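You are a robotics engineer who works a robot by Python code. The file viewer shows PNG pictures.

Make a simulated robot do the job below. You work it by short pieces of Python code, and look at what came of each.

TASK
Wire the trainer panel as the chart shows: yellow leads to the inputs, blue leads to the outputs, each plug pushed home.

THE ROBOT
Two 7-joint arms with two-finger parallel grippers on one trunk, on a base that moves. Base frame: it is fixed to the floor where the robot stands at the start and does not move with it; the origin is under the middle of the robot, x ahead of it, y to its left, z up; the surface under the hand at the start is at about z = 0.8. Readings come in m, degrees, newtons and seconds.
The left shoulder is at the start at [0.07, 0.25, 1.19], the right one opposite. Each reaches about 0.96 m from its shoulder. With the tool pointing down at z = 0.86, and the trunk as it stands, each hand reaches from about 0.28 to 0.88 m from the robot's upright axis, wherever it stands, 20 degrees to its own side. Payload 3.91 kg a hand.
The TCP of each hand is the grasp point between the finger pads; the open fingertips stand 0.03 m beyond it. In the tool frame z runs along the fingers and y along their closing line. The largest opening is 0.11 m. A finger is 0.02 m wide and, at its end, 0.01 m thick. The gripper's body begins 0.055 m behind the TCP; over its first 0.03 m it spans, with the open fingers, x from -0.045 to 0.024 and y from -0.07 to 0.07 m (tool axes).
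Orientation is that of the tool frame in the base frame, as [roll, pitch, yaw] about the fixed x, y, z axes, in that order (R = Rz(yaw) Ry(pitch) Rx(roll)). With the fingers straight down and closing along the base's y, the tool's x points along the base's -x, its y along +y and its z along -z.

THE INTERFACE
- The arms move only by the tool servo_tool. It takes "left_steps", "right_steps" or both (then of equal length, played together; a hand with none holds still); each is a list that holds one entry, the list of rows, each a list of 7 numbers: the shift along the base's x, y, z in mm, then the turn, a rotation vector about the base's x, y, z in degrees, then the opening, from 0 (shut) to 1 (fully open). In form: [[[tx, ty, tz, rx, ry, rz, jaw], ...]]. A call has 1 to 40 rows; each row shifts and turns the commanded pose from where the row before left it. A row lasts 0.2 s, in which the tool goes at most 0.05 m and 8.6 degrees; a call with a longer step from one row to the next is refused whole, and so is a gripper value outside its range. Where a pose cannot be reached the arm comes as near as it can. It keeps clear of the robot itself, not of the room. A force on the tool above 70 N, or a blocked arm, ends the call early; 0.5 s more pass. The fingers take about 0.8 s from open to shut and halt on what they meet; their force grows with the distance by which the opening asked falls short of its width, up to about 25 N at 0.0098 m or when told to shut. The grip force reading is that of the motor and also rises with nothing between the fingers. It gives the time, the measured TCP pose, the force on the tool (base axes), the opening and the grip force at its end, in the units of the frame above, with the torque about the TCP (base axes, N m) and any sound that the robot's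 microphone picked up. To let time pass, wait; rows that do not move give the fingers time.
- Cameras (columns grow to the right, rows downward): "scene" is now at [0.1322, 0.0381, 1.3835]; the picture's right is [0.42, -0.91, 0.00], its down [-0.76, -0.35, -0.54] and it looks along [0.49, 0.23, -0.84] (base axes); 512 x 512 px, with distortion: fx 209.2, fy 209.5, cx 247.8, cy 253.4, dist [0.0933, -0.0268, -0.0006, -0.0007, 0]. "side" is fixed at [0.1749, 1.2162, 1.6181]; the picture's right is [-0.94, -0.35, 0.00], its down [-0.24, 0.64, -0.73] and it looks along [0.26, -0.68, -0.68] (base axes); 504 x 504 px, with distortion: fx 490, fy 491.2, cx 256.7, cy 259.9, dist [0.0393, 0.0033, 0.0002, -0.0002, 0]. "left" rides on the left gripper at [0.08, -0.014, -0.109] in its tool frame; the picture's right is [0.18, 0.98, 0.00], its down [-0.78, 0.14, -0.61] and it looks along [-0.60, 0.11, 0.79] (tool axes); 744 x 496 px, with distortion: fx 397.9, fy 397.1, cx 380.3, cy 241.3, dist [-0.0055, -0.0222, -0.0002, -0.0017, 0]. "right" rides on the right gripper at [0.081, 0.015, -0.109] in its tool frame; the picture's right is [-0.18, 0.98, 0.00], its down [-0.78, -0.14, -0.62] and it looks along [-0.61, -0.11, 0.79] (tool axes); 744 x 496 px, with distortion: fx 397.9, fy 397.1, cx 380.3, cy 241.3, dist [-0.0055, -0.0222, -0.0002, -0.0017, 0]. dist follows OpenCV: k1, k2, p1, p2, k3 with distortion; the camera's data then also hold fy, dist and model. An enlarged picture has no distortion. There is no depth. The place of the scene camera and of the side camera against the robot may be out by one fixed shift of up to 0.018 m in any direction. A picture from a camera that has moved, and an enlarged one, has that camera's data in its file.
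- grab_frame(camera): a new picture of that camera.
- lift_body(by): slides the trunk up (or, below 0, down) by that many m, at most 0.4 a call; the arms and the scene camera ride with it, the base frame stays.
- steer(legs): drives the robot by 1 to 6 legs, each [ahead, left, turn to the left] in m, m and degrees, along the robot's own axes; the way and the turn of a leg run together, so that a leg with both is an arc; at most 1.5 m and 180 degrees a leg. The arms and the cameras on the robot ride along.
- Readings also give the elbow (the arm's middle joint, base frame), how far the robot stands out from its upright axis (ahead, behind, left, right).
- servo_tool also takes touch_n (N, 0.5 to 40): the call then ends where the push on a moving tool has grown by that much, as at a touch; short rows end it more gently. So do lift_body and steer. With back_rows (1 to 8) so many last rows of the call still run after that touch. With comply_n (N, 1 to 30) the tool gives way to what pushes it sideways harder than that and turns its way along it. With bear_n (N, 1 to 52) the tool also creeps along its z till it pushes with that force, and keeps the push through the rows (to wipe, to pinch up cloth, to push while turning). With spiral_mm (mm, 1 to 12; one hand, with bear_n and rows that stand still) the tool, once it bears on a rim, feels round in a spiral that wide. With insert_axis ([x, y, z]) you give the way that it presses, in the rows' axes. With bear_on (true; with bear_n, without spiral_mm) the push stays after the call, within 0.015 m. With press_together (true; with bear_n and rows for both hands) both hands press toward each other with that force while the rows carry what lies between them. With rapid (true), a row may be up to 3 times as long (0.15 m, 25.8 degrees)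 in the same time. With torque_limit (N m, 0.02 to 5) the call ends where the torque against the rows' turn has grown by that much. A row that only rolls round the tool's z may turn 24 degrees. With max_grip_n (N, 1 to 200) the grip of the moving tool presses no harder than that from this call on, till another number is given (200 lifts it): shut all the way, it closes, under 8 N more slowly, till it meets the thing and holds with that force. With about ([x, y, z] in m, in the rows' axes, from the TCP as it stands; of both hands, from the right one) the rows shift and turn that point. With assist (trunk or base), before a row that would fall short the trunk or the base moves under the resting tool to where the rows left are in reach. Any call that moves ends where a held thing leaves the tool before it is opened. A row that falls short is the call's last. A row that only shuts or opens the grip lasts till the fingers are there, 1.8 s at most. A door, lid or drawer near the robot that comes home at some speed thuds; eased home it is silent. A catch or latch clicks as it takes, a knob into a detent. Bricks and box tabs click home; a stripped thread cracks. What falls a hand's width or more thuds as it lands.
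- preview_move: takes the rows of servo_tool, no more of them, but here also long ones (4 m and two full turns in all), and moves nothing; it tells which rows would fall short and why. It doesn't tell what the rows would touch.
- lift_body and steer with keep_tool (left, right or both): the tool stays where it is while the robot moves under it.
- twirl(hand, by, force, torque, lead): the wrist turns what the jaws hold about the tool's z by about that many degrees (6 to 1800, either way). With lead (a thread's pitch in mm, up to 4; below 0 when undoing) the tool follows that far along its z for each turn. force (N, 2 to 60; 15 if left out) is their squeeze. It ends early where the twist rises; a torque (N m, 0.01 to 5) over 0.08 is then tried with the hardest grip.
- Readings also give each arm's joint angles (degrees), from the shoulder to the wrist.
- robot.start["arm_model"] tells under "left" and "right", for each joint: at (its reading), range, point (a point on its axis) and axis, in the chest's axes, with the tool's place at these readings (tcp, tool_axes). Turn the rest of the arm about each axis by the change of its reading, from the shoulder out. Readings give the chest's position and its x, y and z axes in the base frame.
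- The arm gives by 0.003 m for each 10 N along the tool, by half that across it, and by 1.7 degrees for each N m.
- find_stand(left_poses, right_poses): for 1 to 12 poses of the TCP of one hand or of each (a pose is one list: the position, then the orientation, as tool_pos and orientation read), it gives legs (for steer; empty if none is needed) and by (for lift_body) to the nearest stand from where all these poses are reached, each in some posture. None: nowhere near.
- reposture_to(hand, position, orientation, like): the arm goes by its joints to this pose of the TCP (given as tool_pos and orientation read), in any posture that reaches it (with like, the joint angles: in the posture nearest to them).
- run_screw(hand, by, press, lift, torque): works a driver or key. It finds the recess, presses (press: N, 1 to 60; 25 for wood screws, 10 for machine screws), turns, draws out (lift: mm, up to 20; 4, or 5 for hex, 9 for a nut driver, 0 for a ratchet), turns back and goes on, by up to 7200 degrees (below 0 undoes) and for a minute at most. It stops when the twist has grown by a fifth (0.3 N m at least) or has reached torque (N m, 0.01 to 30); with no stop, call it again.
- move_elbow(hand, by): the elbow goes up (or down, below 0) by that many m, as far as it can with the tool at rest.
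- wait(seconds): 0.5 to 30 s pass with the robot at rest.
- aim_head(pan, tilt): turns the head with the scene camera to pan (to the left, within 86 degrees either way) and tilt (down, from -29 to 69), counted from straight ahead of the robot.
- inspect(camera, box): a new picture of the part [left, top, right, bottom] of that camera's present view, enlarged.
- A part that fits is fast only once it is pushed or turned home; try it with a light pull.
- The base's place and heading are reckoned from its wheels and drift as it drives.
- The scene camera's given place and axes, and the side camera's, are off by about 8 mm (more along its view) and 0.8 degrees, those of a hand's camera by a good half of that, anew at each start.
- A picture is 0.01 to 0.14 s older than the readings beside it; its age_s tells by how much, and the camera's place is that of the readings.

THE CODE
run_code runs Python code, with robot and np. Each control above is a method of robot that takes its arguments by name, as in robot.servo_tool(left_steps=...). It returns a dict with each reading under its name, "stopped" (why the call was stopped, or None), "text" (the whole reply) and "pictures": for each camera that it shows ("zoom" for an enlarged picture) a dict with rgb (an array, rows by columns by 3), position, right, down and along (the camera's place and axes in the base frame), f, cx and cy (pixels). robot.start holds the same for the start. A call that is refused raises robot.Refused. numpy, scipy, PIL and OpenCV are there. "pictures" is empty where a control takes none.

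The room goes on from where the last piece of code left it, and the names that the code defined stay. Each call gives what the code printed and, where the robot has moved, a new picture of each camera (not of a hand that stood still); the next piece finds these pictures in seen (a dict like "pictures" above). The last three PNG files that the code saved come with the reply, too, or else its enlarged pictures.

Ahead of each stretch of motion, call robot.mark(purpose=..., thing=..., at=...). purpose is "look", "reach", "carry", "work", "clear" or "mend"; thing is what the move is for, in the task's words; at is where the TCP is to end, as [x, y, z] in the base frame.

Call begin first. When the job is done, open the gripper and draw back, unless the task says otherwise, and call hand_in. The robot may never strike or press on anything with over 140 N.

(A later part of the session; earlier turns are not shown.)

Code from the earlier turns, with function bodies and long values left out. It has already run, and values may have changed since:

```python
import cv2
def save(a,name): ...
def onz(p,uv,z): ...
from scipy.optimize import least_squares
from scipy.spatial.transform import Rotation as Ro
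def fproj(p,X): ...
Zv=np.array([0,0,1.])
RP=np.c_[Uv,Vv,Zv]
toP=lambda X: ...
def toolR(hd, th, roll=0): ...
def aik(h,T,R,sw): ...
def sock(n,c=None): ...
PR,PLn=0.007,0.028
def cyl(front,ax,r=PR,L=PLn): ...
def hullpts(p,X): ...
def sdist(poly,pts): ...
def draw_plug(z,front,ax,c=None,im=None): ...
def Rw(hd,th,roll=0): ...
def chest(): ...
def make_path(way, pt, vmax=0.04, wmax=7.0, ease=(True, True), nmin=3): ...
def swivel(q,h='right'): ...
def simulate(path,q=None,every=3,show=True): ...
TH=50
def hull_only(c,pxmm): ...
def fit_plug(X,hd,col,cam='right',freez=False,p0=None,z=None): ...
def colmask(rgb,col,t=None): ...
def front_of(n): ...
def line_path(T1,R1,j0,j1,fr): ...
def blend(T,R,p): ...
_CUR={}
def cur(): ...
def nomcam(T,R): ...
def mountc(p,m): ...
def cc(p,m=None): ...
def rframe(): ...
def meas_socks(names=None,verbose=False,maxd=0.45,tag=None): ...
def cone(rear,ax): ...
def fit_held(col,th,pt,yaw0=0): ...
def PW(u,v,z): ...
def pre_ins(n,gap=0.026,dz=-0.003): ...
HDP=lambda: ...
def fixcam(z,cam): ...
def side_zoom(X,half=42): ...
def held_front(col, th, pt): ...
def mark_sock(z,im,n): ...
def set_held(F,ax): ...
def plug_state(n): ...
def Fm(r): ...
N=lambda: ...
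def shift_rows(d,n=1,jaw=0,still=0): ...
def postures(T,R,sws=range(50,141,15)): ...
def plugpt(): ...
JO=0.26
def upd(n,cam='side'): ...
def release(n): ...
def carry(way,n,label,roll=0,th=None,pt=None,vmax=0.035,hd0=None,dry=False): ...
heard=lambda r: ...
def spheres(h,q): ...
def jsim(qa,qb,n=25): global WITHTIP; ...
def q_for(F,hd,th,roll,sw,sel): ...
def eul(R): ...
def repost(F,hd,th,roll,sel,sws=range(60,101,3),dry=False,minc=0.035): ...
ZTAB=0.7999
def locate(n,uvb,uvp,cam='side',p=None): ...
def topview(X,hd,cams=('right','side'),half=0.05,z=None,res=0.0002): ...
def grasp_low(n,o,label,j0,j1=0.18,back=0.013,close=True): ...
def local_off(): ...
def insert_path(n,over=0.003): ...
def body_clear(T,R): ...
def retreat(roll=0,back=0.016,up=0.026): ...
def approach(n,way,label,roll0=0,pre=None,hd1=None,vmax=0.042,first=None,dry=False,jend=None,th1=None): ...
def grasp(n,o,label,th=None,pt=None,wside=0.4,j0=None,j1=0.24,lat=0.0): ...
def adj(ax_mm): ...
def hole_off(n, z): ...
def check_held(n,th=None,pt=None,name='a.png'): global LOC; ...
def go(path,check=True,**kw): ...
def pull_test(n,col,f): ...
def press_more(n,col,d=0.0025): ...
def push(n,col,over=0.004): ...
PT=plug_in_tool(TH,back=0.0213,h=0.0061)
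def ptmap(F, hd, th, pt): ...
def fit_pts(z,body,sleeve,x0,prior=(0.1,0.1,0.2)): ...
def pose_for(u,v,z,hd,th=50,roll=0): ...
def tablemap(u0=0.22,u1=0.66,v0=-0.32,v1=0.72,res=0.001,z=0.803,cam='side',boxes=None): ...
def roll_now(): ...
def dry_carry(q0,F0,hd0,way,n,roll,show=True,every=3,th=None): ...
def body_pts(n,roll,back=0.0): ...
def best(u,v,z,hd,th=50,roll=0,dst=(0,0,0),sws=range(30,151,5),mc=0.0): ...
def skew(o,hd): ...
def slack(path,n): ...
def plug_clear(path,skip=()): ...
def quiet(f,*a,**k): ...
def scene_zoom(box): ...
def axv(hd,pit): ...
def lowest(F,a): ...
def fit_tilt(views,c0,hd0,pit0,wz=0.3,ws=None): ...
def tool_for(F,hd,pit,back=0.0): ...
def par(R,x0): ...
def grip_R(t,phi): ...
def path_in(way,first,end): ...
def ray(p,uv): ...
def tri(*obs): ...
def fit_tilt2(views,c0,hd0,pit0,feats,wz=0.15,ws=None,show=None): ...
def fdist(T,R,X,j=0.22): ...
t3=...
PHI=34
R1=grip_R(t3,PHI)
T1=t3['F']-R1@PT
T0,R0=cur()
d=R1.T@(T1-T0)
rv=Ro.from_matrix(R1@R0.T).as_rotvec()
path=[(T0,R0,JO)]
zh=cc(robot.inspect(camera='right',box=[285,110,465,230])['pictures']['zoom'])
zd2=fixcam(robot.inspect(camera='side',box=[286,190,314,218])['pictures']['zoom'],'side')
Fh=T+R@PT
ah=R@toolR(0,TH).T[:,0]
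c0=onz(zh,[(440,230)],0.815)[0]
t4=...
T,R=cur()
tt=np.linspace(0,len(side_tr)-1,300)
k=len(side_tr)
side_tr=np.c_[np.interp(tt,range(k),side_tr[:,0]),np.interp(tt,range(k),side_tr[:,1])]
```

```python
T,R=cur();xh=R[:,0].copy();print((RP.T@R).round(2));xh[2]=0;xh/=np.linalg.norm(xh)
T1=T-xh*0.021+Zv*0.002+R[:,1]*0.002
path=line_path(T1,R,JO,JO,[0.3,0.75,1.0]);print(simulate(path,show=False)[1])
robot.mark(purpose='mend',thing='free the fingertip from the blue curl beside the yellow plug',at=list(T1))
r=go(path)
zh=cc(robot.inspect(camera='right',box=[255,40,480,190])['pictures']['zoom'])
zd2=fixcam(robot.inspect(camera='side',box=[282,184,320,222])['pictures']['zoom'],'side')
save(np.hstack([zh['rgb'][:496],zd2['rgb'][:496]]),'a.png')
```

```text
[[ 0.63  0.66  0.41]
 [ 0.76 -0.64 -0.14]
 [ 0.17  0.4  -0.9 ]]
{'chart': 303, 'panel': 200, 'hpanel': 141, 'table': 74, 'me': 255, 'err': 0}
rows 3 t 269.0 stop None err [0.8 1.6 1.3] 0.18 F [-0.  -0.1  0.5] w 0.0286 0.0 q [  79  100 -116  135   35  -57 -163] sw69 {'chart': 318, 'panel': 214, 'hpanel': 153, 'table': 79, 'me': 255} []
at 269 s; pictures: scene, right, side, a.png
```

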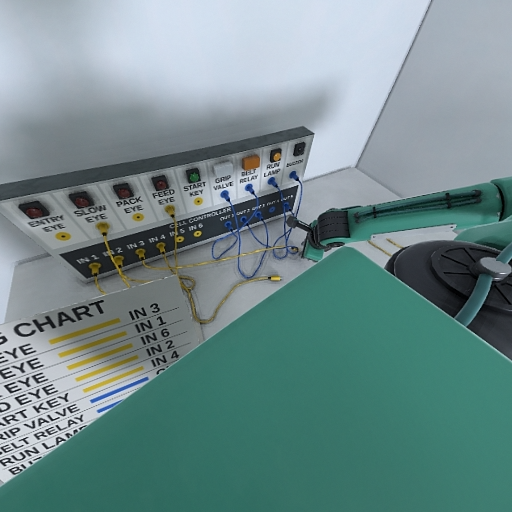

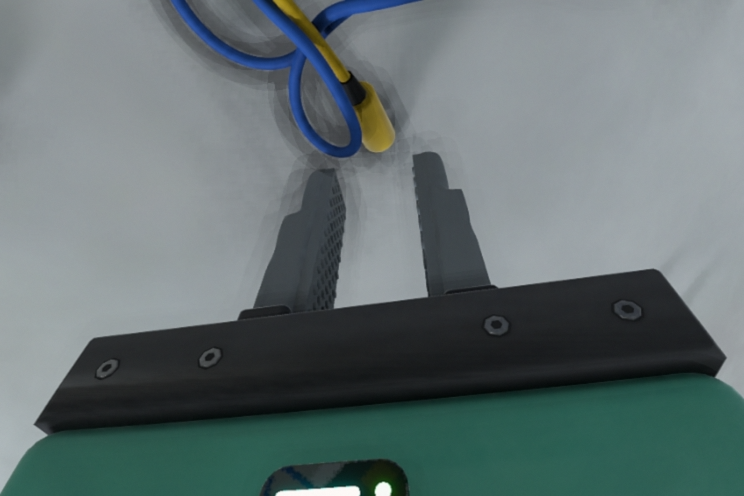

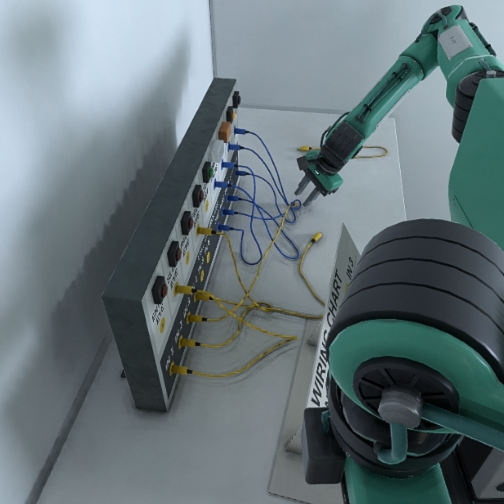

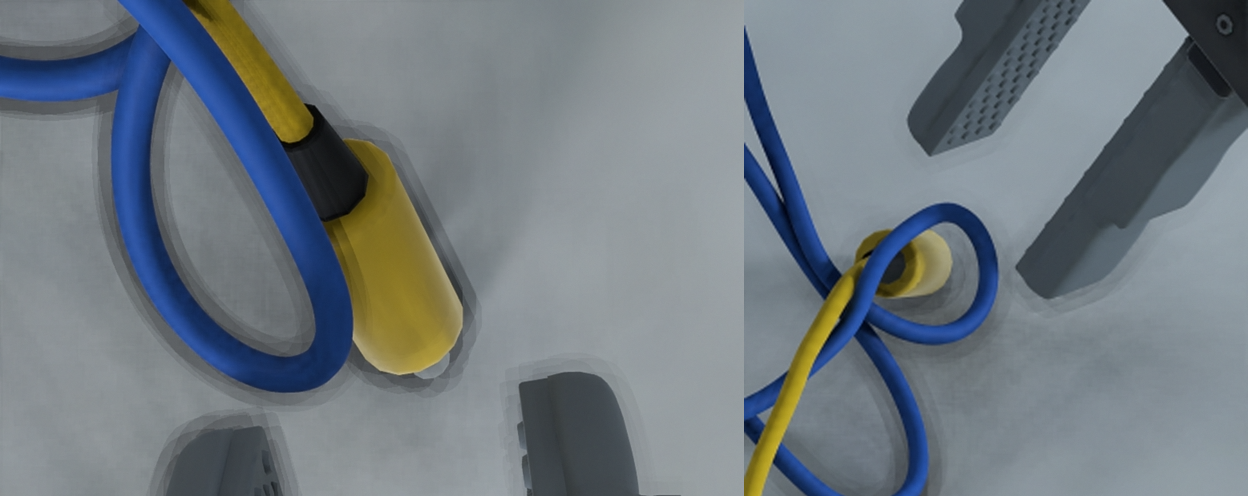

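```python
c0=onz(zh,[(395,265)],0.815)[0]
t5=fit_tilt2([zh],c0,250,34,[(zh,0.038,np.array([298,126.]),1.5),(zh,0.028,np.array([334,183.]),1.0)],wz=1.0,show=[zh,zd2])
save(t5['im'],'a.png')
T,R=cur();print('plug front in tool',(R.T@(t5['F']-T)*1000).round(1),'rear',(R.T@(t5['F']-t5['a']*0.028-T)*1000).round(1),'axis',(R.T@t5['a']).round(2))
def match(zh,uvs,zd,trace):
    tr=np.array(trace,float);k=len(tr);tt=np.linspace(0,k-1,300);tr=np.c_[np.interp(tt,range(k),tr[:,0]),np.interp(tt,range(k),tr[:,1])];out=[]
    for uv in uvs:
        cand=[tri((zh,uv),(zd,s)) for s in tr];e=np.array([c[1][0] for c in cand])
        idx=[i for i in range(1,299) if e[i]<e[i-1] and e[i]<=e[i+1] and e[i]<0.002]
        print(uv,[(toP(cand[i][0]).round(3).tolist(),(R.T@(cand[i][0]-T)*1000).round(0).tolist(),tr[i].round(0).tolist()) for i in idx]);out.append([cand[i][0] for i in idx])
    return out
tr=np.array([(855,315),(875,270),(900,237),(925,218),(950,212),(975,228),(988,265),(982,305),(955,333),(920,335),(885,320),(865,308)])-[744,0]
mm=match(zh,[(190,50),(250,140),(310,240),(333,320),(315,365),(280,375),(215,345),(160,270),(132,170),(145,70)],zd2,tr)
```

```text
front [0.4734 0.0516 0.8072] hd 255.1 pitch 36.3 med 0.27 low -0.1
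plug front in tool [10.2  1.5 48.2] rear [33.3 -2.  32.8] axis [-0.83  0.12  0.55]
(190, 50) [([0.48, 0.095, 0.838], [52.0, -10.0, 17.0], [136.0, 263.0]), ([0.482, 0.093, 0.825], [50.0, -12.0, 30.0], [124.0, 310.0])]
(250, 140) [([0.476, 0.087, 0.839], [44.0, -6.0, 16.0], [157.0, 237.0]), ([0.479, 0.081, 0.815], [38.0, -10.0, 40.0], [137.0, 318.0])]
(310, 240) [([0.472, 0.076, 0.836], [33.0, -3.0, 18.0], [180.0, 219.0]), ([0.476, 0.066, 0.802], [22.0, -8.0, 52.0], [158.0, 327.0])]
(333, 320) [([0.468, 0.069, 0.834], [24.0, -3.0, 20.0], [206.0, 212.0]), ([0.47, 0.055, 0.792], [8.0, -9.0, 60.0], [188.0, 334.0])]
(315, 365) [([0.463, 0.066, 0.829], [19.0, -6.0, 23.0], [229.0, 227.0]), ([0.464, 0.055, 0.796], [4.0, -12.0, 54.0], [220.0, 323.0])]
(280, 375) [([0.46, 0.067, 0.822], [16.0, -11.0, 27.0], [241.0, 257.0]), ([0.46, 0.062, 0.807], [10.0, -14.0, 41.0], [239.0, 302.0])]
(215, 345) [([0.459, 0.076, 0.827], [23.0, -16.0, 21.0], [244.0, 265.0])]
(160, 270) [([0.462, 0.089, 0.845], [38.0, -15.0, 5.0], [229.0, 227.0]), ([0.462, 0.083, 0.816], [29.0, -22.0, 31.0], [220.0, 323.0])]
(132, 170) [([0.467, 0.096, 0.853], [48.0, -13.0, -2.0], [203.0, 213.0]), ([0.469, 0.091, 0.819], [39.0, -21.0, 31.0], [183.0, 335.0])]
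(145, 70) [([0.474, 0.099, 0.849], [54.0, -11.0, 5.0], [163.0, 232.0]), ([0.478, 0.095, 0.825], [49.0, -17.0, 28.0], [142.0, 320.0])]
at 269 s; pictures: a.png
```

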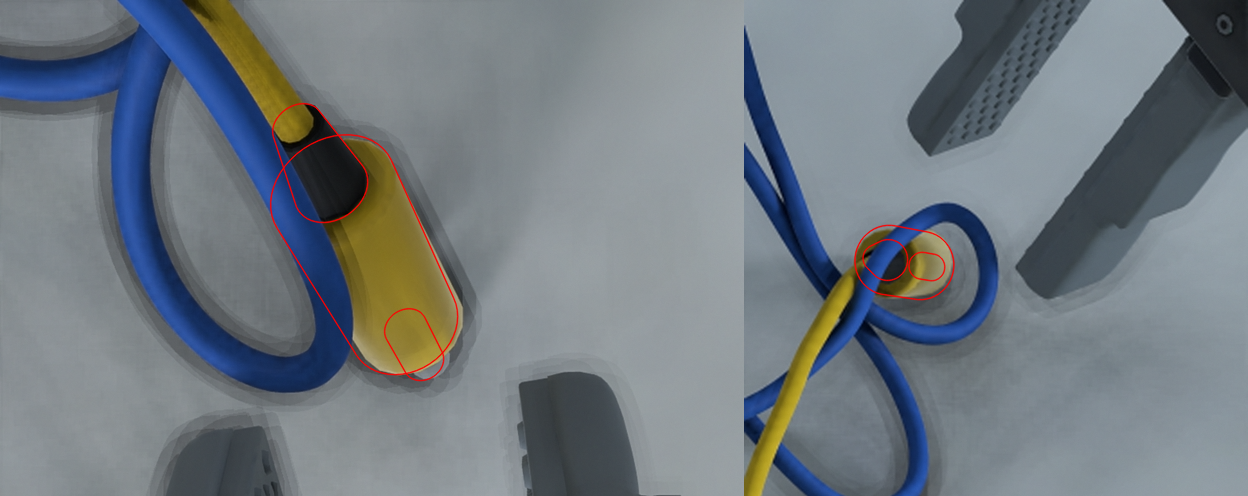

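```python
for phi in (26,30,34):
    R1=grip_R(t5,phi);T1=t5['F']-R1@PT
    tips=np.array([T1+R1@[a,b,0.03] for a in(-0.01,0.01) for b in(-0.02,0.02)])
    qs,w=simulate(line_path(T1,R1,JO,JO,[0.25,0.5,0.75,1]),show=False);print(phi,par(R1,[220,100,20]).round(0),tips[:,2].min().round(4),qs[-1].round(0),w['err'])
PHI=32;J1=0.19
R1=grip_R(t5,PHI);T1=t5['F']-R1@PT+R1[:,1]*0.0012
xh=R1[:,0].copy();xh[2]=0;xh/=np.linalg.norm(xh);T0,R0=cur();rv=Ro.from_matrix(R1@R0.T).as_rotvec()
print('move in tool',(R1.T@(T1-T0)*1000).round(1))
path=[(T0,R0,JO),((T0+T1-xh*0.02)/2,Ro.from_rotvec(rv*0.6).as_matrix()@R0,J1)]+[(T1-xh*b,R1,J1) for b in (0.018,0.012,0.006,0.002,0)]
qs,w=simulate(path,every=1);assert w['err']<1
robot.mark(purpose='reach',thing='other plug of the IN 3 lead',at=list(T1))
r=go(path)
zh=cc(robot.inspect(camera='right',box=[285,100,465,220])['pictures']['zoom'])
zd2=fixcam(robot.inspect(camera='side',box=[284,190,312,218])['pictures']['zoom'],'side')
T,R=cur();Fh=T+R@PT;ah=R@toolR(0,TH).T[:,0]
save(np.hstack([draw_plug(zh,Fh,ah)[:496],draw_plug(zd2,Fh,ah)[:496]]),'a.png')
```

```text
26 [239.  89.  21.] 0.8083 [  80.   91. -113.  131.   45.  -67. -172.] 12
30 [236.  90.  24.] 0.8074 [  80.   90. -114.  132.   39.  -68. -169.] 0
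34 [233.  92.  27.] 0.8062 [  79.   90. -116.  133.   34.  -69. -163.] 0
move in tool [25.6  3.8  7.7]
0 [0.446 0.051 0.848] [  79   99 -116  135   35  -58 -163] sw70 e0.000 {'chart': 318, 'panel': 211, 'hpanel': 151, 'table': 78, 'me': 255}
1 [0.45  0.052 0.846] [  79   96 -115  134   36  -63 -166] sw70 e0.000 {'chart': 309, 'panel': 200, 'hpanel': 149, 'table': 75, 'me': 256}
2 [0.456 0.054 0.843] [  79   93 -115  133   37  -66 -168] sw70 e0.000 {'chart': 300, 'panel': 191, 'hpanel': 147, 'table': 72, 'me': 257}
3 [0.459 0.059 0.843] [  79   92 -115  133   37  -67 -167] sw71 e0.000 {'chart': 295, 'panel': 187, 'hpanel': 144, 'table': 72, 'me': 257}
4 [0.463 0.064 0.843] [  79   91 -115  133   37  -68 -167] sw71 e0.000 {'chart': 291, 'panel': 184, 'hpanel': 141, 'table': 72, 'me': 257}
5 [0.465 0.067 0.843] [  79   91 -115  133   37  -68 -166] sw71 e0.000 {'chart': 288, 'panel': 182, 'hpanel': 139, 'table': 72, 'me': 257}
6 [0.466 0.069 0.843] [  79   90 -114  133   37  -68 -166] sw71 e0.000 {'chart': 286, 'panel': 181, 'hpanel': 138, 'table': 72, 'me': 257}
rows 6 t 270.6 stop None err [ 0.3  1.  -0.5] 0.31 F [-0.5 -0.9  0.1] w 0.0214 0.1 q [  78   91 -114  133   37  -68 -166] sw71 {'chart': 288, 'panel': 184, 'hpanel': 141, 'table': 72, 'me': 257} []
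at 271 s; pictures: scene, right, side, a.png
```

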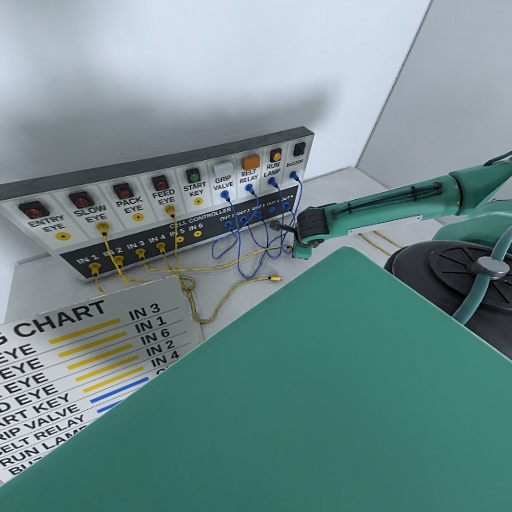

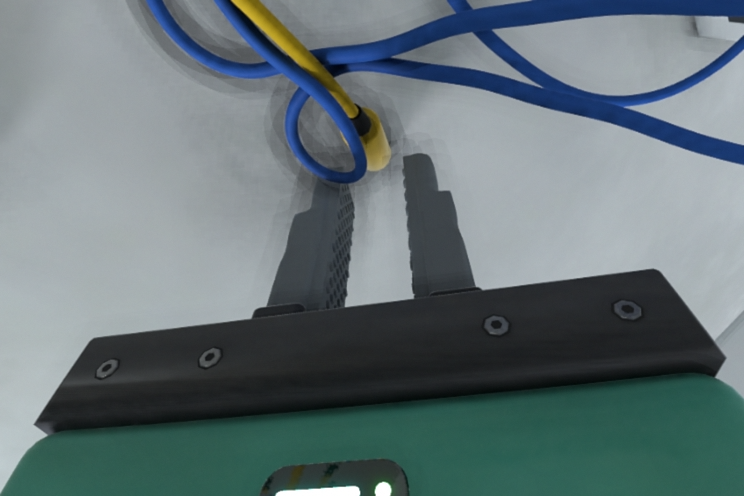

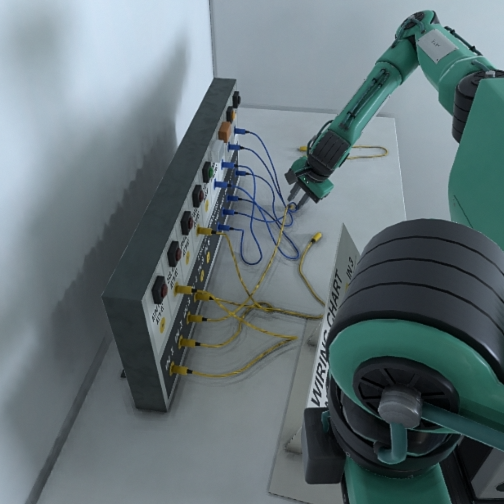

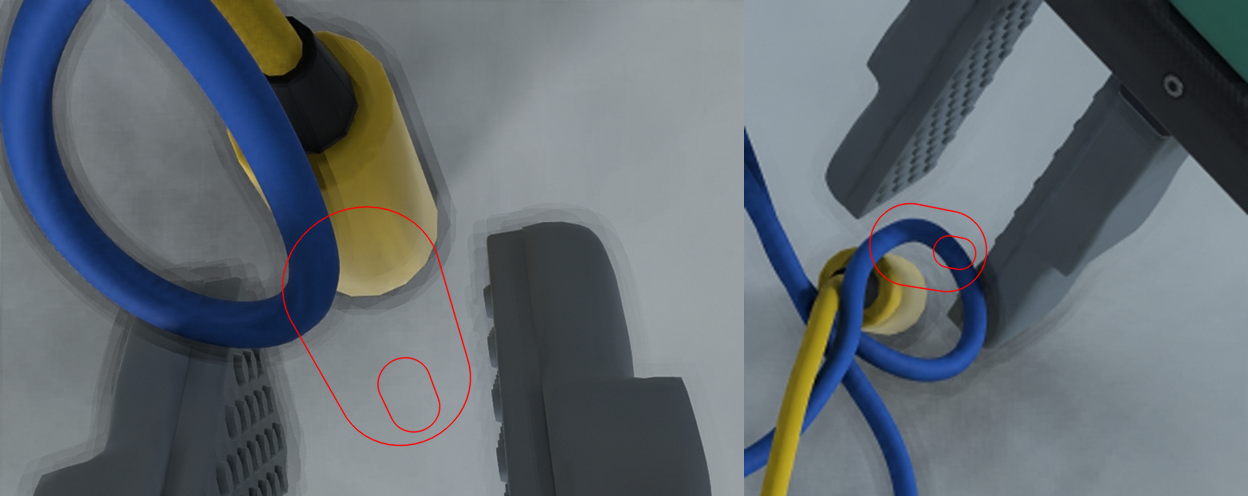

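```python
zh=cc(robot.inspect(camera='right',box=[265,70,445,190])['pictures']['zoom'])
save(zh['rgb'],'b.png')
Fg=onz(zh,[(465,385)],0.807)[0];print(toP(Fg))
zd2=fixcam(robot.inspect(camera='side',box=[282,196,306,220])['pictures']['zoom'],'side');save(zd2['rgb'],'a.png')
```

```text
[0.4827 0.0624 0.807 ]
at 271 s; pictures: b.png, a.png
```

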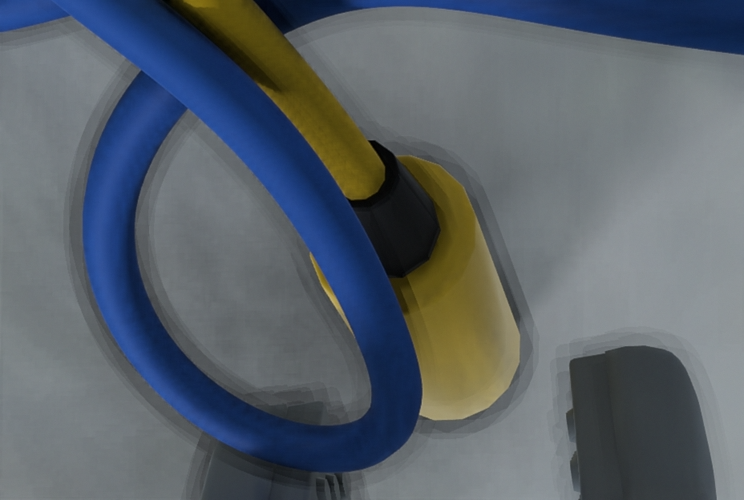

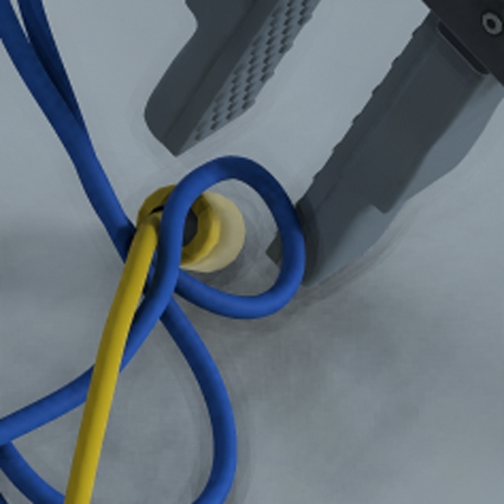

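```python
def fit_pts(obs,feats,c0,hd0,pit0,wz=1.0,show=None):
    def un(x):
        a=axv(x[3],x[4]);return c0+x[:3]/1000+a*PLn/2,a
    def rs(x):
        F,a=un(x);r=[]
        for zz,pts,w in obs:
            pm=zz['f']/((F-zz['position'])@zz['along'])/1000;r.append(sdist(hullpts(zz,cyl(F,a)),np.array(pts,float))/pm*w)
        for zz,d,uv,w in feats:
            X=F-a*d;pm=zz['f']/((X-zz['position'])@zz['along'])/1000;r.append((fproj(zz,X)[0]-uv)/pm*w)
        return np.r_[np.concatenate(r),wz*(lowest(F,a)-ZTAB)*1000]
    s=least_squares(rs,np.array([0.01,0.01,0.01,hd0,pit0]),x_scale=[1,1,1,3,3],loss='soft_l1',f_scale=0.4);F,a=un(s.x)
    print('front',toP(F).round(4),'hd %.1f pitch %.1f med %.2f low %.1f'%(s.x[3],s.x[4],np.median(np.abs(s.fun)),(lowest(F,a)-ZTAB)*1000))
    ims=[]
    for zz in show:
        im=draw_plug(zz,F,a);cv2.polylines(im,[(hullpts(zz,cone(F-a*PLn,a))*16).astype(np.int32)],True,(255,0,0),1,cv2.LINE_AA,4);ims.append(im[:496])
    return dict(F=F,a=a,hd=s.x[3],pit=s.x[4],im=np.hstack(ims))
t6=fit_pts([(zh,[(412,156),(437,163),(460,185),(480,232),(500,285),(520,340),(515,380),(495,407),(465,419),(435,419),(312,258),(330,292),(349,326)],1.0),(zd2,[(138,213),(150,193),(170,186),(222,192),(240,212),(244,235),(235,258),(215,271),(192,271)],0.5)],[(zh,0.038,np.array([358,174.]),1.0),(zh,0.028,np.array([396,232.]),0.7)],onz(zh,[(420,290)],0.815)[0],255,40,show=[zh,zd2])
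save(t6['im'],'a.png')
T,R=cur();print('plug front in tool',(R.T@(t6['F']-T)*1000).round(1),'rear',(R.T@(t6['F']-t6['a']*0.028-T)*1000).round(1),'axis',(R.T@t6['a']).round(2))
tr=[(163,290),(170,240),(180,200),(205,175),(235,167),(265,183),(288,220),(294,265),(280,297),(250,308),(215,300),(185,285)]
mm=match(zh,[(160,40),(260,140),(345,260),(392,370),(385,430),(325,448),(220,415),(140,330),(108,220),(150,100)],zd2,tr)
```

```text
front [0.4841 0.0658 0.8072] hd 258.8 pitch 37.6 med 0.15 low -0.2
plug front in tool [ 6.8 -0.3 39.3] rear [27.4 -1.2 20.4] axis [-0.74  0.03  0.68]
(160, 40) []
(260, 140) [([0.487, 0.107, 0.84], [42.0, -6.0, 1.0], [175.0, 218.0])]
(345, 260) [([0.484, 0.097, 0.84], [33.0, -2.0, 3.0], [196.0, 184.0]), ([0.485, 0.08, 0.805], [19.0, -8.0, 38.0], [194.0, 289.0])]
(392, 370) [([0.48, 0.086, 0.835], [21.0, -2.0, 8.0], [224.0, 170.0]), ([0.479, 0.058, 0.787], [-3.0, -9.0, 58.0], [233.0, 304.0])]
(385, 430) [([0.476, 0.08, 0.83], [14.0, -4.0, 12.0], [252.0, 176.0]), ([0.473, 0.053, 0.784], [-11.0, -12.0, 60.0], [267.0, 302.0])]
(325, 448) [([0.472, 0.082, 0.827], [13.0, -9.0, 13.0], [275.0, 199.0]), ([0.469, 0.067, 0.8], [-1.0, -15.0, 40.0], [290.0, 275.0])]
(220, 415) [([0.47, 0.094, 0.834], [22.0, -15.0, 3.0], [283.0, 212.0]), ([0.467, 0.086, 0.817], [14.0, -19.0, 20.0], [294.0, 266.0])]
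(140, 330) [([0.473, 0.11, 0.852], [38.0, -13.0, -15.0], [260.0, 180.0]), ([0.47, 0.096, 0.817], [24.0, -23.0, 18.0], [276.0, 298.0])]
(108, 220) [([0.478, 0.118, 0.859], [47.0, -10.0, -22.0], [229.0, 169.0]), ([0.475, 0.106, 0.822], [35.0, -21.0, 14.0], [238.0, 305.0])]
(150, 100) [([0.484, 0.119, 0.854], [51.0, -8.0, -16.0], [189.0, 191.0])]
at 271 s; pictures: a.png
```

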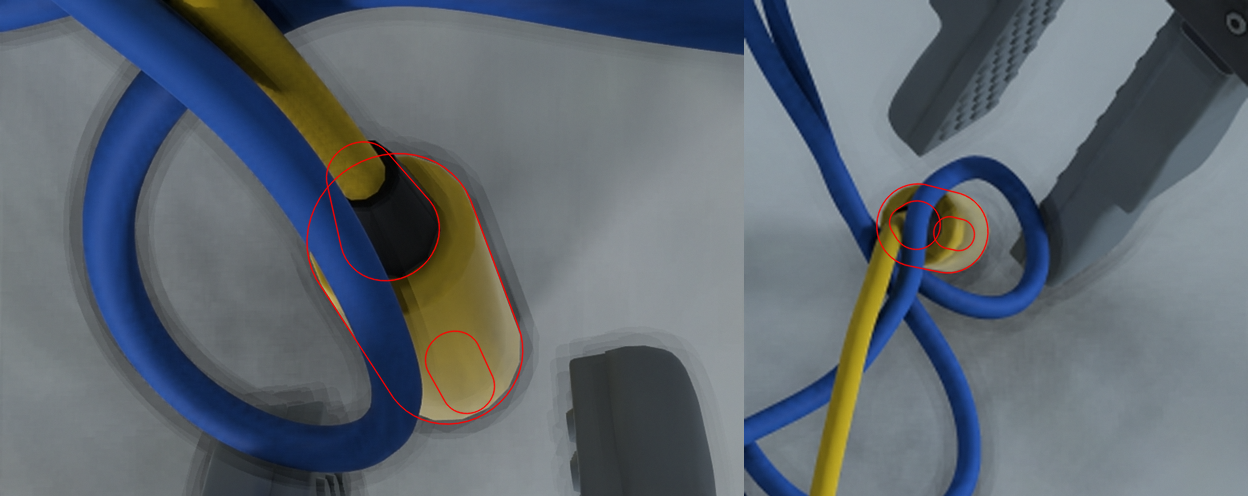

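```python
CW=np.array([PW(*c) for c in [(0.487,0.107,0.84),(0.484,0.097,0.84),(0.48,0.086,0.835),(0.476,0.08,0.83),(0.472,0.0805,0.825),(0.468,0.082,0.82),(0.467,0.087,0.817),(0.47,0.096,0.817),(0.475,0.106,0.822)]])
CW=np.array([a+(b-a)*s for a,b in zip(CW,CW[1:]) for s in (0,0.33,0.66)])
T0,R0=cur();print('now',fdist(T0,R0,CW,0.195))
F6,a6=t6['F'],t6['a'];ss=np.arange(0.5,27.6,0.5)/1000;AX=F6-np.outer(ss,a6)
def overlap(T,R):
    L=(AX-T)@R;m=(np.abs(L[:,0])<0.0095)&(L[:,2]<0.0292);return m.sum()*0.5,(ss[m].mean() if m.any() else 0)
cp,cR=chest();res=[]
for hd in range(200,262,6):
  for th in range(84,135,6):
    for roll in range(0,37,4):
        R=Rw(hd,th,roll);mis=abs(np.degrees(np.arcsin(R[:,1]@a6)))
        if mis>24: continue
        bb=None
        for x0 in np.arange(-4,11,1.5)/1000:
            for z0 in np.arange(20,31,1.5)/1000:
                G=F6-a6*0.010;T=G-R@[x0,0,z0]
                tz=min((T+R@[a,b,0.03])[2] for a in(-0.01,0.01) for b in(-0.0205,0.0205))
                if tz<0.8018: continue
                fd=fdist(T,R,CW,0.19).min()
                if fd<1.5: continue
                ov=overlap(T,R)
                if bb is None or ov[0]>bb[0]: bb=(ov[0],ov[1],T,tz,fd,x0,z0)
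        if bb and bb[0]>=5:
            sw=[s for s in range(40,141,10) if any(q[5]<0 and q[6]<0 and q[6]>-169 for q in aik('right',cR.T@(bb[2]-cp),cR.T@R,s))]
            if sw: res.append((bb[0],hd,th,roll,round(mis),round(bb[1]*1000),round(bb[3],4),bb[4],sw,bb[5],bb[6]))
res.sort(key=lambda x:-x[0])
for x in res[:40]: print(x)
```

```text
now [15.4  1.2]
(np.float64(7.5), 260, 90, 20, 13, 8, np.float64(0.8026), np.float64(2.6), [40], np.float64(0.008), np.float64(0.026))
(np.float64(5.5), 248, 96, 16, 1, 7, np.float64(0.8019), np.float64(2.0), [40], np.float64(0.0095), np.float64(0.026))
(np.float64(5.5), 254, 90, 20, 8, 7, np.float64(0.8026), np.float64(2.5), [40], np.float64(0.0095), np.float64(0.026))
(np.float64(5.0), 254, 96, 20, 8, 9, np.float64(0.8022), np.float64(2.6), [40], np.float64(0.008), np.float64(0.0275))
(np.float64(5.0), 260, 84, 20, 13, 8, np.float64(0.8025), np.float64(2.4), [40], np.float64(0.0095), np.float64(0.026))
(np.float64(5.0), 260, 90, 24, 15, 9, np.float64(0.8027), np.float64(2.7), [40], np.float64(0.008), np.float64(0.0275))
at 271 s; pictures: none, as the robot has not moved
```

```python
def best_place(hd,th,roll,j=0.19,fdm=1.8,tzm=0.8025):
    R=Rw(hd,th,roll);bb=None
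    for x0 in np.arange(-6,11,1.0)/1000:
        for z0 in np.arange(18,31,1.0)/1000:
            T=F6-a6*0.010-R@[x0,0,z0]
            tz=min((T+R@[a,b,0.03])[2] for a in(-0.01,0.01) for b in(-0.0205,0.0205))
            if tz<tzm: continue
            fd=fdist(T,R,CW,j).min()
            if fd<fdm: continue
            ov=overlap(T,R)
            if bb is None or ov[0]>bb[0]: bb=(ov[0],ov[1],T,tz,fd,R)
    return bb
for hd,th,roll in [(259,90,0),(259,105,0),(259,120,0),(250,90,10),(250,105,10),(245,100,12),(259,88,14),(240,110,10)]:
    bb=best_place(hd,th,roll);R=bb[5];s='%s mis %.0f ov %.1f at %.0f:'%((hd,th,roll),np.degrees(np.arcsin(R[:,1]@a6)),bb[0],bb[1]*1000)
    for d in [(0,0,0),(0,0,0.12),(0,0,-0.1),(0,-0.12,0),(0,-0.22,0)]:
        cp_=cp+RP@np.array(d,float)
        sw=[s_ for s_ in range(20,141,10) if any(q[5]<0 and -169<q[6]<0 for q in aik('right',cR.T@(bb[2]-cp_),cR.T@R,s_))]
        s+=' %s'%(('%d-%d'%(sw[0],sw[-1])) if sw else '--')
    print(s)
```

```text
(259, 90, 0) mis -0 ov 11.5 at 6: -- -- -- -- 40-40
(259, 105, 0) mis -0 ov 13.5 at 7: -- -- -- -- 30-40
(259, 120, 0) mis -0 ov 14.5 at 8: -- -- -- -- 30-30
(250, 90, 10) mis 1 ov 9.0 at 5: 20-20 -- -- 30-50 60-90
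(250, 105, 10) mis 1 ov 5.0 at 9: 20-20 -- -- 20-50 40-80
(245, 100, 12) mis 3 ov 3.5 at 8: 20-30 -- -- 20-70 40-90
(259, 88, 14) mis -9 ov 9.0 at 6: 20-30 -- -- 30-50 60-80
(240, 110, 10) mis 8 ov 0.0 at 0: 20-30 30-30 -- 20-70 30-100
at 271 s; pictures: none, as the robot has not moved
```

```python
zd=fixcam(robot.inspect(camera='side',box=[235,190,315,270])['pictures']['zoom'],'side')
zs=scene_zoom([215,210,300,295])
save(np.hstack([zd['rgb'][:500],zs['rgb'][:500]]),'a.png')
```

```text
at 271 s; pictures: a.png
```

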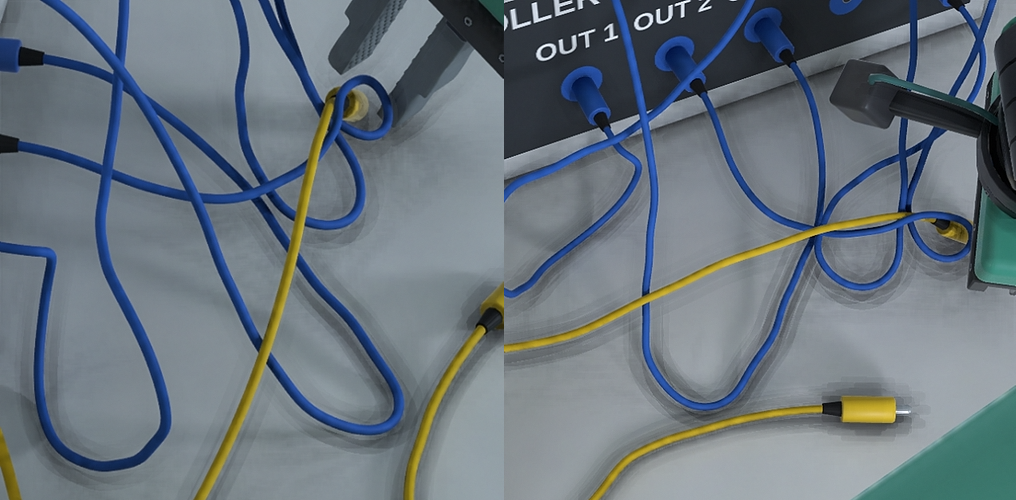

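```python
def match2(pa,uvs,pb,trace,tol=0.003):
    tr=np.array(trace,float);k=len(tr);tt=np.linspace(0,k-1,300);tr=np.c_[np.interp(tt,range(k),tr[:,0]),np.interp(tt,range(k),tr[:,1])];out=[]
    for uv in uvs:
        cand=[tri((pa,uv),(pb,s)) for s in tr];e=np.array([c[1][0] for c in cand]);i=e.argmin()
        out.append(cand[i][0]);print(uv,toP(cand[i][0]).round(4),round(e[i]*1000,1),tr[i].round(0))
    return np.array(out)
off=np.array([504,0])
print('yellow');YC=match2(zs,np.array([(905,213),(870,218),(820,229),(770,246),(720,266),(680,283),(648,297),(590,326),(550,341)])-off,zd,[(332,95),(320,140),(308,190),(296,245),(280,310),(262,360),(240,420),(200,500)])
print('out3');B3c=match2(zs,np.array([(822,170),(818,220),(800,270),(775,330)])-off,zd,[(160,110),(220,160),(262,205),(295,258),(335,305),(375,350),(398,395)])
print('out2');B4c=match2(zs,np.array([(740,190),(780,220),(820,232),(870,232),(905,220)])-off,zd,[(100,168),(160,190),(220,200),(270,185),(310,160),(335,125),(340,95)])
print('grip');B2c=match2(zs,np.array([(652,200),(648,270),(646,320)])-off,zd,[(140,105),(175,165),(205,225),(235,300),(265,360),(300,405)])
```

```text
yellow
[401 213] [0.4901 0.1176 0.8484] 0.1 [331.  98.]
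[366 218] [0.4901 0.1413 0.8562] 0.0 [326. 117.]
[316 229] [0.4908 0.1729 0.8624] 0.0 [317. 152.]
[266 246] [0.4921 0.2026 0.8623] 0.1 [306. 198.]
[216 266] [0.4932 0.2316 0.8601] 0.0 [295. 249.]
[176 283] [0.4949 0.254  0.856 ] 0.1 [284. 295.]
[144 297] [0.4976 0.2713 0.8507] 0.1 [271. 335.]
[ 86 326] [0.5054 0.302  0.8335] 0.0 [239. 421.]
[ 46 341] [0.5134 0.3225 0.822 ] 0.1 [210. 479.]
out3
[318 170] [0.5457 0.138  0.8388] 0.1 [190. 135.]
[314 220] [0.5217 0.1532 0.8273] 0.1 [243. 185.]
[296 270] [0.5012 0.1755 0.8168] 0.1 [286. 244.]
[271 330] [0.4754 0.205  0.8084] 0.1 [342. 313.]
out2
[236 190] [0.5421 0.1941 0.8524] 0.0 [181. 193.]
[276 220] [0.4874 0.2008 0.8877] 0.0 [321. 144.]
[316 232] [0.4936 0.1706 0.8561] 0.2 [310. 160.]
[366 232] [0.527  0.1099 0.7883] 0.0 [240. 194.]
[401 220] [0.4869 0.1193 0.8467] 0.0 [338. 105.]
grip
[148 200] [0.5265 0.2548 0.8897] 0.0 [202. 218.]
[144 270] [0.51   0.2655 0.856 ] 0.1 [240. 311.]
[142 320] [0.4955 0.2738 0.8344] 0.1 [274. 372.]
at 271 s; pictures: none, as the robot has not moved
```

```python
T0,R0=cur()
print('present');postures(T0,R0,sws=range(20,81,10))
bb=best_place(257,88,14);print('front half',bb[0],bb[1],bb[3]);postures(bb[2],bb[5],sws=range(20,61,10))
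for hd,th in [(240,70),(235,80),(245,60),(225,90)]:
    R=Rw(hd,th);T=PW(0.4928,0.222,0.861)-R@[0,0,0.023]
    qs,w=simulate(line_path(T,R,JO,JO,np.linspace(0.1,1,10)),show=False);print('pinch',hd,th,qs[-1].round(0),swivel(qs[-1]).round(0),w)
```

```text
present
20 [([-48, 135, -13, 133, 23, -41, -114], 178), ([-48, 135, -13, 133, -157, 41, 66], 178)]
30 [([-45, 127, -11, 133, 29, -45, -127], 180), ([-45, 127, -11, 133, -151, 45, 53], 180)]
40 [([-42, 118, -8, 133, 33, -50, -138], 180), ([-42, 118, -8, 133, -147, 50, 42], 180)]
50 [([-39, 109, -6, 133, 36, -55, -147], 180), ([-39, 109, -6, 133, -144, 55, 33], 180)]
60 [([-36, 100, -4, 133, 37, -61, -156], 180), ([-36, 100, -4, 133, -143, 61, 24], 180)]
70 [([-24, 92, -12, 133, 37, -67, -165], 180), ([-24, 92, -12, 133, -143, 67, 15], 180)]
80 [([-35, 83, 4, 133, -143, 73, 7], 180)]
front half 9.0 0.0062499999999999995 0.8025276040000351
20 [([-45, 135, -15, 127, 37, -24, -150], 144), ([-45, 135, -15, 127, -143, 24, 30], 144)]
30 [([-41, 126, -12, 127, 47, -30, -166], 144), ([-41, 126, -12, 127, -133, 30, 14], 144)]
40 [([-38, 118, -10, 127, -128, 37, 4], 144)]
50 [([-35, 109, -8, 127, -125, 44, -5], 144)]
60 [([-31, 101, -7, 127, 56, -52, 168], 144), ([-31, 101, -7, 127, -124, 52, -12], 144)]
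pinch 240 70 [  85.   57. -106.  119.   83.  -94. -167.] 81.0 {'chart': 175, 'panel': 48, 'hpanel': 53, 'table': 72, 'me': 221, 'err': 0}
pinch 235 80 [  85.   63. -105.  122.   81.  -85. -165.] 81.0 {'chart': 190, 'panel': 64, 'hpanel': 54, 'table': 72, 'me': 230, 'err': 0}
pinch 245 60 [  85.   51. -107.  115.   83. -102. -169.] 80.0 {'chart': 160, 'panel': 40, 'hpanel': 56, 'table': 72, 'me': 211, 'err': 0}
pinch 225 90 [  85.   69. -105.  126.   77.  -76. -157.] 81.0 {'chart': 204, 'panel': 85, 'hpanel': 46, 'table': 72, 'me': 239, 'err': 0}
at 271 s; pictures: none, as the robot has not moved
```

```python
PP=np.array([0,0,0.023]);A3=sock('IN3')-N()*0.040
PIN=YC[3]+(YC[4]-YC[3])*0.5;print(toP(PIN))
T0,R0=cur();x0=par(R0,[233,92,26]);print(x0)
OP=(243,80,20);Rp_=Rw(*OP)
here=T0+R0@PP
W_=[(here,*x0,0.19),(here-R0[:,0]*0.010-R0[:,2]*0.016,*x0,0.2),(PW(0.458,0.085,0.885),236,88,24,0.22),(PW(0.472,0.19,0.905),*OP,0.24),(PIN-Rp_[:,2]*0.022,*OP,0.24),(PIN,*OP,0.24)]
p1=make_path(W_,PP,vmax=0.036);qs,w=simulate(p1,every=1);print(w,len(p1),plug_clear(p1))
BL=np.vstack([B3c,B4c[[0,2,4]],B2c,[PW(0.515,0.185,0.855),PW(0.505,0.178,0.856)]])
print('finger-blue',fdist(p1[-1][0],p1[-1][1],BL,0.24),'curl',[fdist(T,R,CW,j).min() for T,R,j in p1[:5]],'yellow',[fdist(T,R,np.array([a+(b-a)*s for a,b in zip(YC,YC[1:]) for s in (0,.25,.5,.75)]),j).min() for T,R,j in p1])
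def fake(T,R,f):
    old=_CUR['v'];_CUR['v']=(T,R)
    try: return f()
    finally: _CUR['v']=old
W2=[(PIN,*OP,0),(PW(0.492,0.225,0.905),242,78,18,0),(PW(0.492,0.255,0.965),240,73,12,0),(PW(0.485,0.295,1.015),235,70,6,0)]
p2=fake(*p1[-1][:2],lambda:make_path(W2,PP,vmax=0.025));qs2,w=simulate(p2,q=qs[-1],every=2);print(w,[round(np.linalg.norm(T+R@PP-A3),3) for T,R,j in p2],plug_clear(p2))
W3=[(W2[-1][0],235,70,6,0),(PW(0.44,0.315,1.005),226,70,0,0),(PW(0.405,0.308,0.965),220,74,0,0),(PW(0.44,0.336,0.943),220,80,0,0),(PW(0.468,0.36,0.905),220,86,0,0),(PW(0.485,0.374,0.865),220,90,0,0)]
p3=fake(*p2[-1][:2],lambda:make_path(W3,PP,vmax=0.025));qs3,w=simulate(p3,q=qs2[-1],every=2);print(w,[round(np.linalg.norm(T+R@PP-A3),3) for T,R,j in p3],plug_clear(p3))
```

```text
[0.4926 0.2171 0.8612]
[234.952   91.0138  25.0345]
0 [0.466 0.069 0.843] [  79   90 -114  133   37  -68 -166] sw71 e0.000 {'chart': 286, 'panel': 180, 'hpanel': 137, 'table': 72, 'me': 257}
1 [0.459 0.065 0.851] [  79   92 -113  134   38  -68 -167] sw72 e0.000 {'chart': 289, 'panel': 187, 'hpanel': 140, 'table': 80, 'me': 257}
2 [0.452 0.068 0.873] [  81   94 -111  137   41  -71 -169] sw74 e0.000 {'chart': 283, 'panel': 193, 'hpanel': 138, 'table': 102, 'me': 257}
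3 [0.45  0.085 0.901] [  83   93 -108  140   46  -78 -170] sw78 e0.000 {'chart': 263, 'panel': 189, 'hpanel': 130, 'table': 131, 'me': 250}
4 [0.453 0.114 0.915] [  85   87 -106  141   51  -85 -168] sw80 e0.000 {'chart': 232, 'panel': 179, 'hpanel': 122, 'table': 146, 'me': 234}
5 [0.457 0.146 0.922] [  86   80 -105  140   55  -90 -165] sw82 e0.000 {'chart': 199, 'panel': 168, 'hpanel': 115, 'table': 154, 'me': 223}
6 [0.463 0.178 0.926] [  86   73 -105  139   59  -94 -162] sw83 e0.000 {'chart': 168, 'panel': 158, 'hpanel': 109, 'table': 159, 'me': 215}
7 [0.471 0.209 0.923] [  86   66 -104  137   61  -96 -158] sw83 e0.000 {'chart': 140, 'panel': 149, 'hpanel': 101, 'table': 157, 'me': 212}
8 [0.481 0.23  0.907] [  84   61 -105  134   60  -95 -156] sw83 e0.000 {'chart': 121, 'panel': 138, 'hpanel': 94, 'table': 140, 'me': 217}
9 [0.486 0.228 0.889] [  83   61 -106  133   57  -93 -156] sw82 e0.000 {'chart': 125, 'panel': 133, 'hpanel': 95, 'table': 122, 'me': 222}
10 [0.488 0.224 0.882] [  82   61 -106  132   56  -93 -156] sw82 e0.000 {'chart': 128, 'panel': 132, 'hpanel': 97, 'table': 116, 'me': 224}
{'chart': 121, 'panel': 132, 'hpanel': 94, 'table': 72, 'me': 212, 'err': 0} 11 {'GRIP': 61}
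finger-blue [15.  41.1] curl [np.float64(1.2), np.float64(8.3), np.float64(20.1), np.float64(39.6), np.float64(52.4)] yellow [np.float64(43.8), np.float64(50.9), np.float64(52.3), np.float64(46.7), np.float64(45.0), np.float64(42.1), np.float64(38.7), np.float64(35.2), np.float64(17.3), np.float64(7.5), np.float64(7.6)]
0 [0.488 0.224 0.882] [  82   61 -106  132   56  -93 -156] sw82 e0.000 {'chart': 128, 'panel': 132, 'hpanel': 97, 'table': 116, 'me': 224}
2 [0.488 0.228 0.907] [  85   61 -104  133   61  -95 -157] sw83 e0.000 {'chart': 127, 'panel': 127, 'hpanel': 85, 'table': 141, 'me': 227}
4 [0.489 0.242 0.95 ] [  89   59 -100  131   73 -101 -156] sw85 e0.000 {'chart': 131, 'panel': 116, 'hpanel': 68, 'table': 186, 'me': 223}
6 [0.491 0.265 0.989] [  92   54  -97  128   84 -106 -155] sw86 e0.000 {'chart': 130, 'panel': 111, 'hpanel': 53, 'table': 228, 'me': 216}
8 [0.49  0.291 1.023] [  95   50  -94  124   95 -109 -151] sw87 e0.000 {'chart': 120, 'panel': 118, 'hpanel': 44, 'table': 264, 'me': 208}
10 [0.488 0.303 1.036] [  96   48  -93  122   99 -110 -149] sw87 e0.000 {'chart': 116, 'panel': 123, 'hpanel': 45, 'table': 279, 'me': 205}
{'chart': 116, 'panel': 111, 'hpanel': 44, 'table': 116, 'me': 205, 'err': 0} [np.float64(0.336), np.float64(0.335), np.float64(0.334), np.float64(0.331), np.float64(0.327), np.float64(0.322), np.float64(0.318), np.float64(0.314), np.float64(0.311), np.float64(0.309), np.float64(0.309)] {'GRIP': 52}
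0 [0.488 0.303 1.036] [  96   48  -93  122   99 -110 -149] sw87 e0.000 {'chart': 116, 'panel': 123, 'hpanel': 45, 'table': 279, 'me': 205}
2 [0.466 0.315 1.034] [  94   48  -91  123  104 -107 -143] sw88 e0.000 {'chart': 100, 'panel': 126, 'hpanel': 52, 'table': 279, 'me': 205}
4 [0.427 0.319 1.013] [  92   50  -92  129  105 -102 -133] sw88 e0.000 {'chart': 73, 'panel': 137, 'hpanel': 75, 'table': 259, 'me': 208}
6 [0.418 0.318 0.979] [  89   52  -94  132   97  -96 -129] sw88 e0.000 {'chart': 68, 'panel': 140, 'hpanel': 87, 'table': 227, 'me': 204}
8 [0.45  0.344 0.959] [  87   49  -94  128   91  -92 -131] sw88 e0.000 {'chart': 67, 'panel': 117, 'hpanel': 62, 'table': 208, 'me': 207}
10 [0.472 0.363 0.923] [  83   48  -96  125   83  -86 -132] sw88 e0.000 {'chart': 80, 'panel': 99, 'hpanel': 48, 'table': 173, 'me': 204}
12 [0.483 0.373 0.893] [  80   47  -97  123   77  -82 -132] sw88 e0.000 {'chart': 86, 'panel': 93, 'hpanel': 46, 'table': 143, 'me': 202}
13 [0.485 0.374 0.888] [  80   46  -97  123   76  -82 -132] sw88 e0.000 {'chart': 86, 'panel': 93, 'hpanel': 47, 'table': 139, 'me': 201}
{'chart': 66, 'panel': 93, 'hpanel': 45, 'table': 139, 'me': 201, 'err': 0} [np.float64(0.309), np.float64(0.308), np.float64(0.308), np.float64(0.31), np.float64(0.315), np.float64(0.32), np.float64(0.307), np.float64(0.283), np.float64(0.26), np.float64(0.24), np.float64(0.222), np.float64(0.209), np.float64(0.203), np.float64(0.2)] {}
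at 271 s; pictures: none, as the robot has not moved
```

```python
robot.mark(purpose='mend',thing='take the IN 3 lead by its cable to lift its plug out of the blue curl',at=list(p1[-1][0]))
r=go(p1)
zh=cc(robot.inspect(camera='right',box=[270,90,480,230])['pictures']['zoom'])
zd=fixcam(robot.inspect(camera='side',box=[255,190,315,250])['pictures']['zoom'],'side')
T,R=cur();ims=[]
for zz in (zh,zd):
    im=zz['rgb'].copy();cv2.circle(im,tuple(fproj(zz,T+R@PP)[0].astype(int)),5,(255,0,0),1);ims.append(im[:496])
save(np.hstack(ims),'a.png')
```

```text
rows 10 t 273.0 stop None err [ 0.  -0.   1.5] 0.57 F [-0.1  0.5  0.7] w 0.0264 0.1 q [  83   62 -107  133   56  -93 -156] sw81 {'chart': 126, 'panel': 136, 'hpanel': 99, 'table': 118, 'me': 220} []
at 273 s; pictures: scene, right, side, a.png
```

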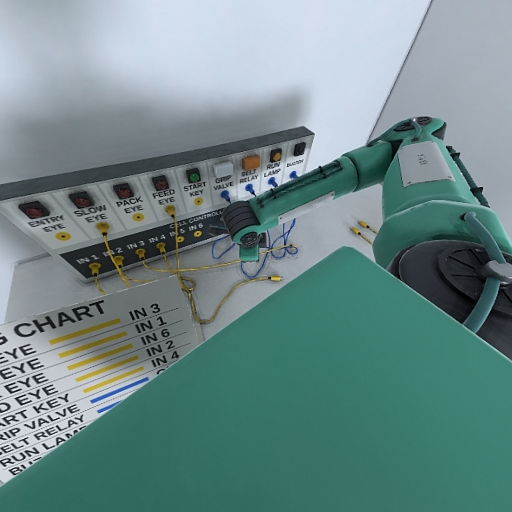

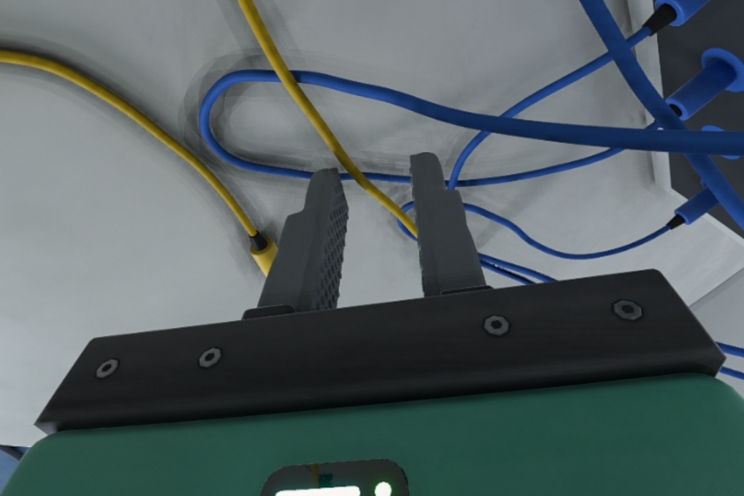

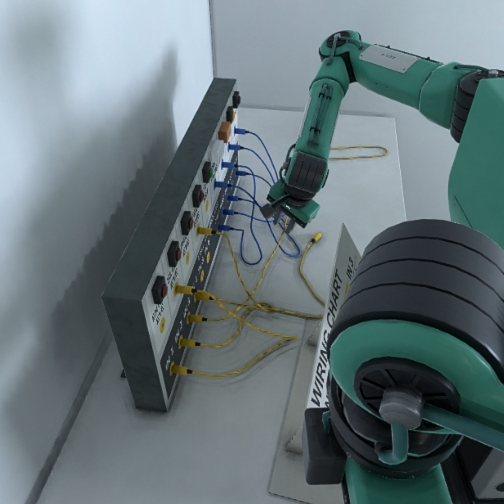

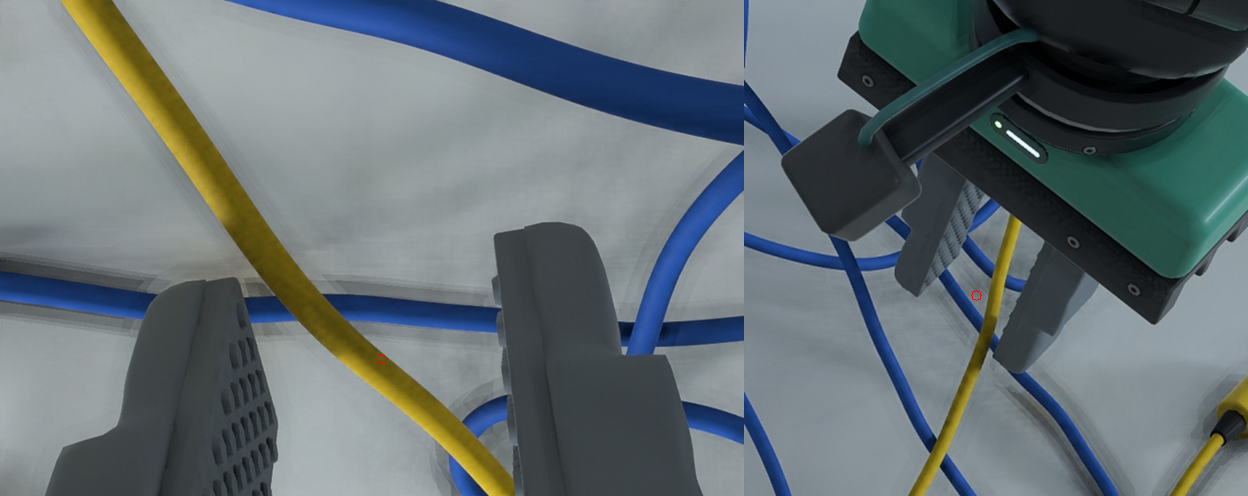

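```python
T,R=cur()
Y=match2(zh,[(160,110),(235,220),(290,295),(340,342),(400,390),(460,440)],zd,np.array([(1014,220),(1005,260),(996,300),(987,335),(973,372),(955,415),(935,460),(918,495)])-[744,0])
print(((Y-T)@R*1000).round(1))
zs=scene_zoom([240,215,315,290]);save(zs['rgb'],'a.png')
```

```text
(160, 110) [0.494  0.2465 0.8455] 0.0 [215. 404.]
(235, 220) [0.4911 0.2332 0.8486] 0.0 [231. 368.]
(290, 295) [0.4892 0.2228 0.8506] 0.0 [241. 340.]
(340, 342) [0.4886 0.2125 0.8501] 0.0 [247. 319.]
(400, 390) [0.4882 0.1979 0.8473] 0.0 [253. 296.]
(460, 440) [0.4879 0.1822 0.8455] 0.0 [259. 268.]
[[ 28.6 -17.2  29.2]
 [ 15.4 -12.9  29.9]
 [  5.3  -9.4  30.9]
 [ -3.7  -5.7  34.5]
 [-15.7  -0.8  41.6]
 [-29.    5.   48.2]]
at 273 s; pictures: a.png
```

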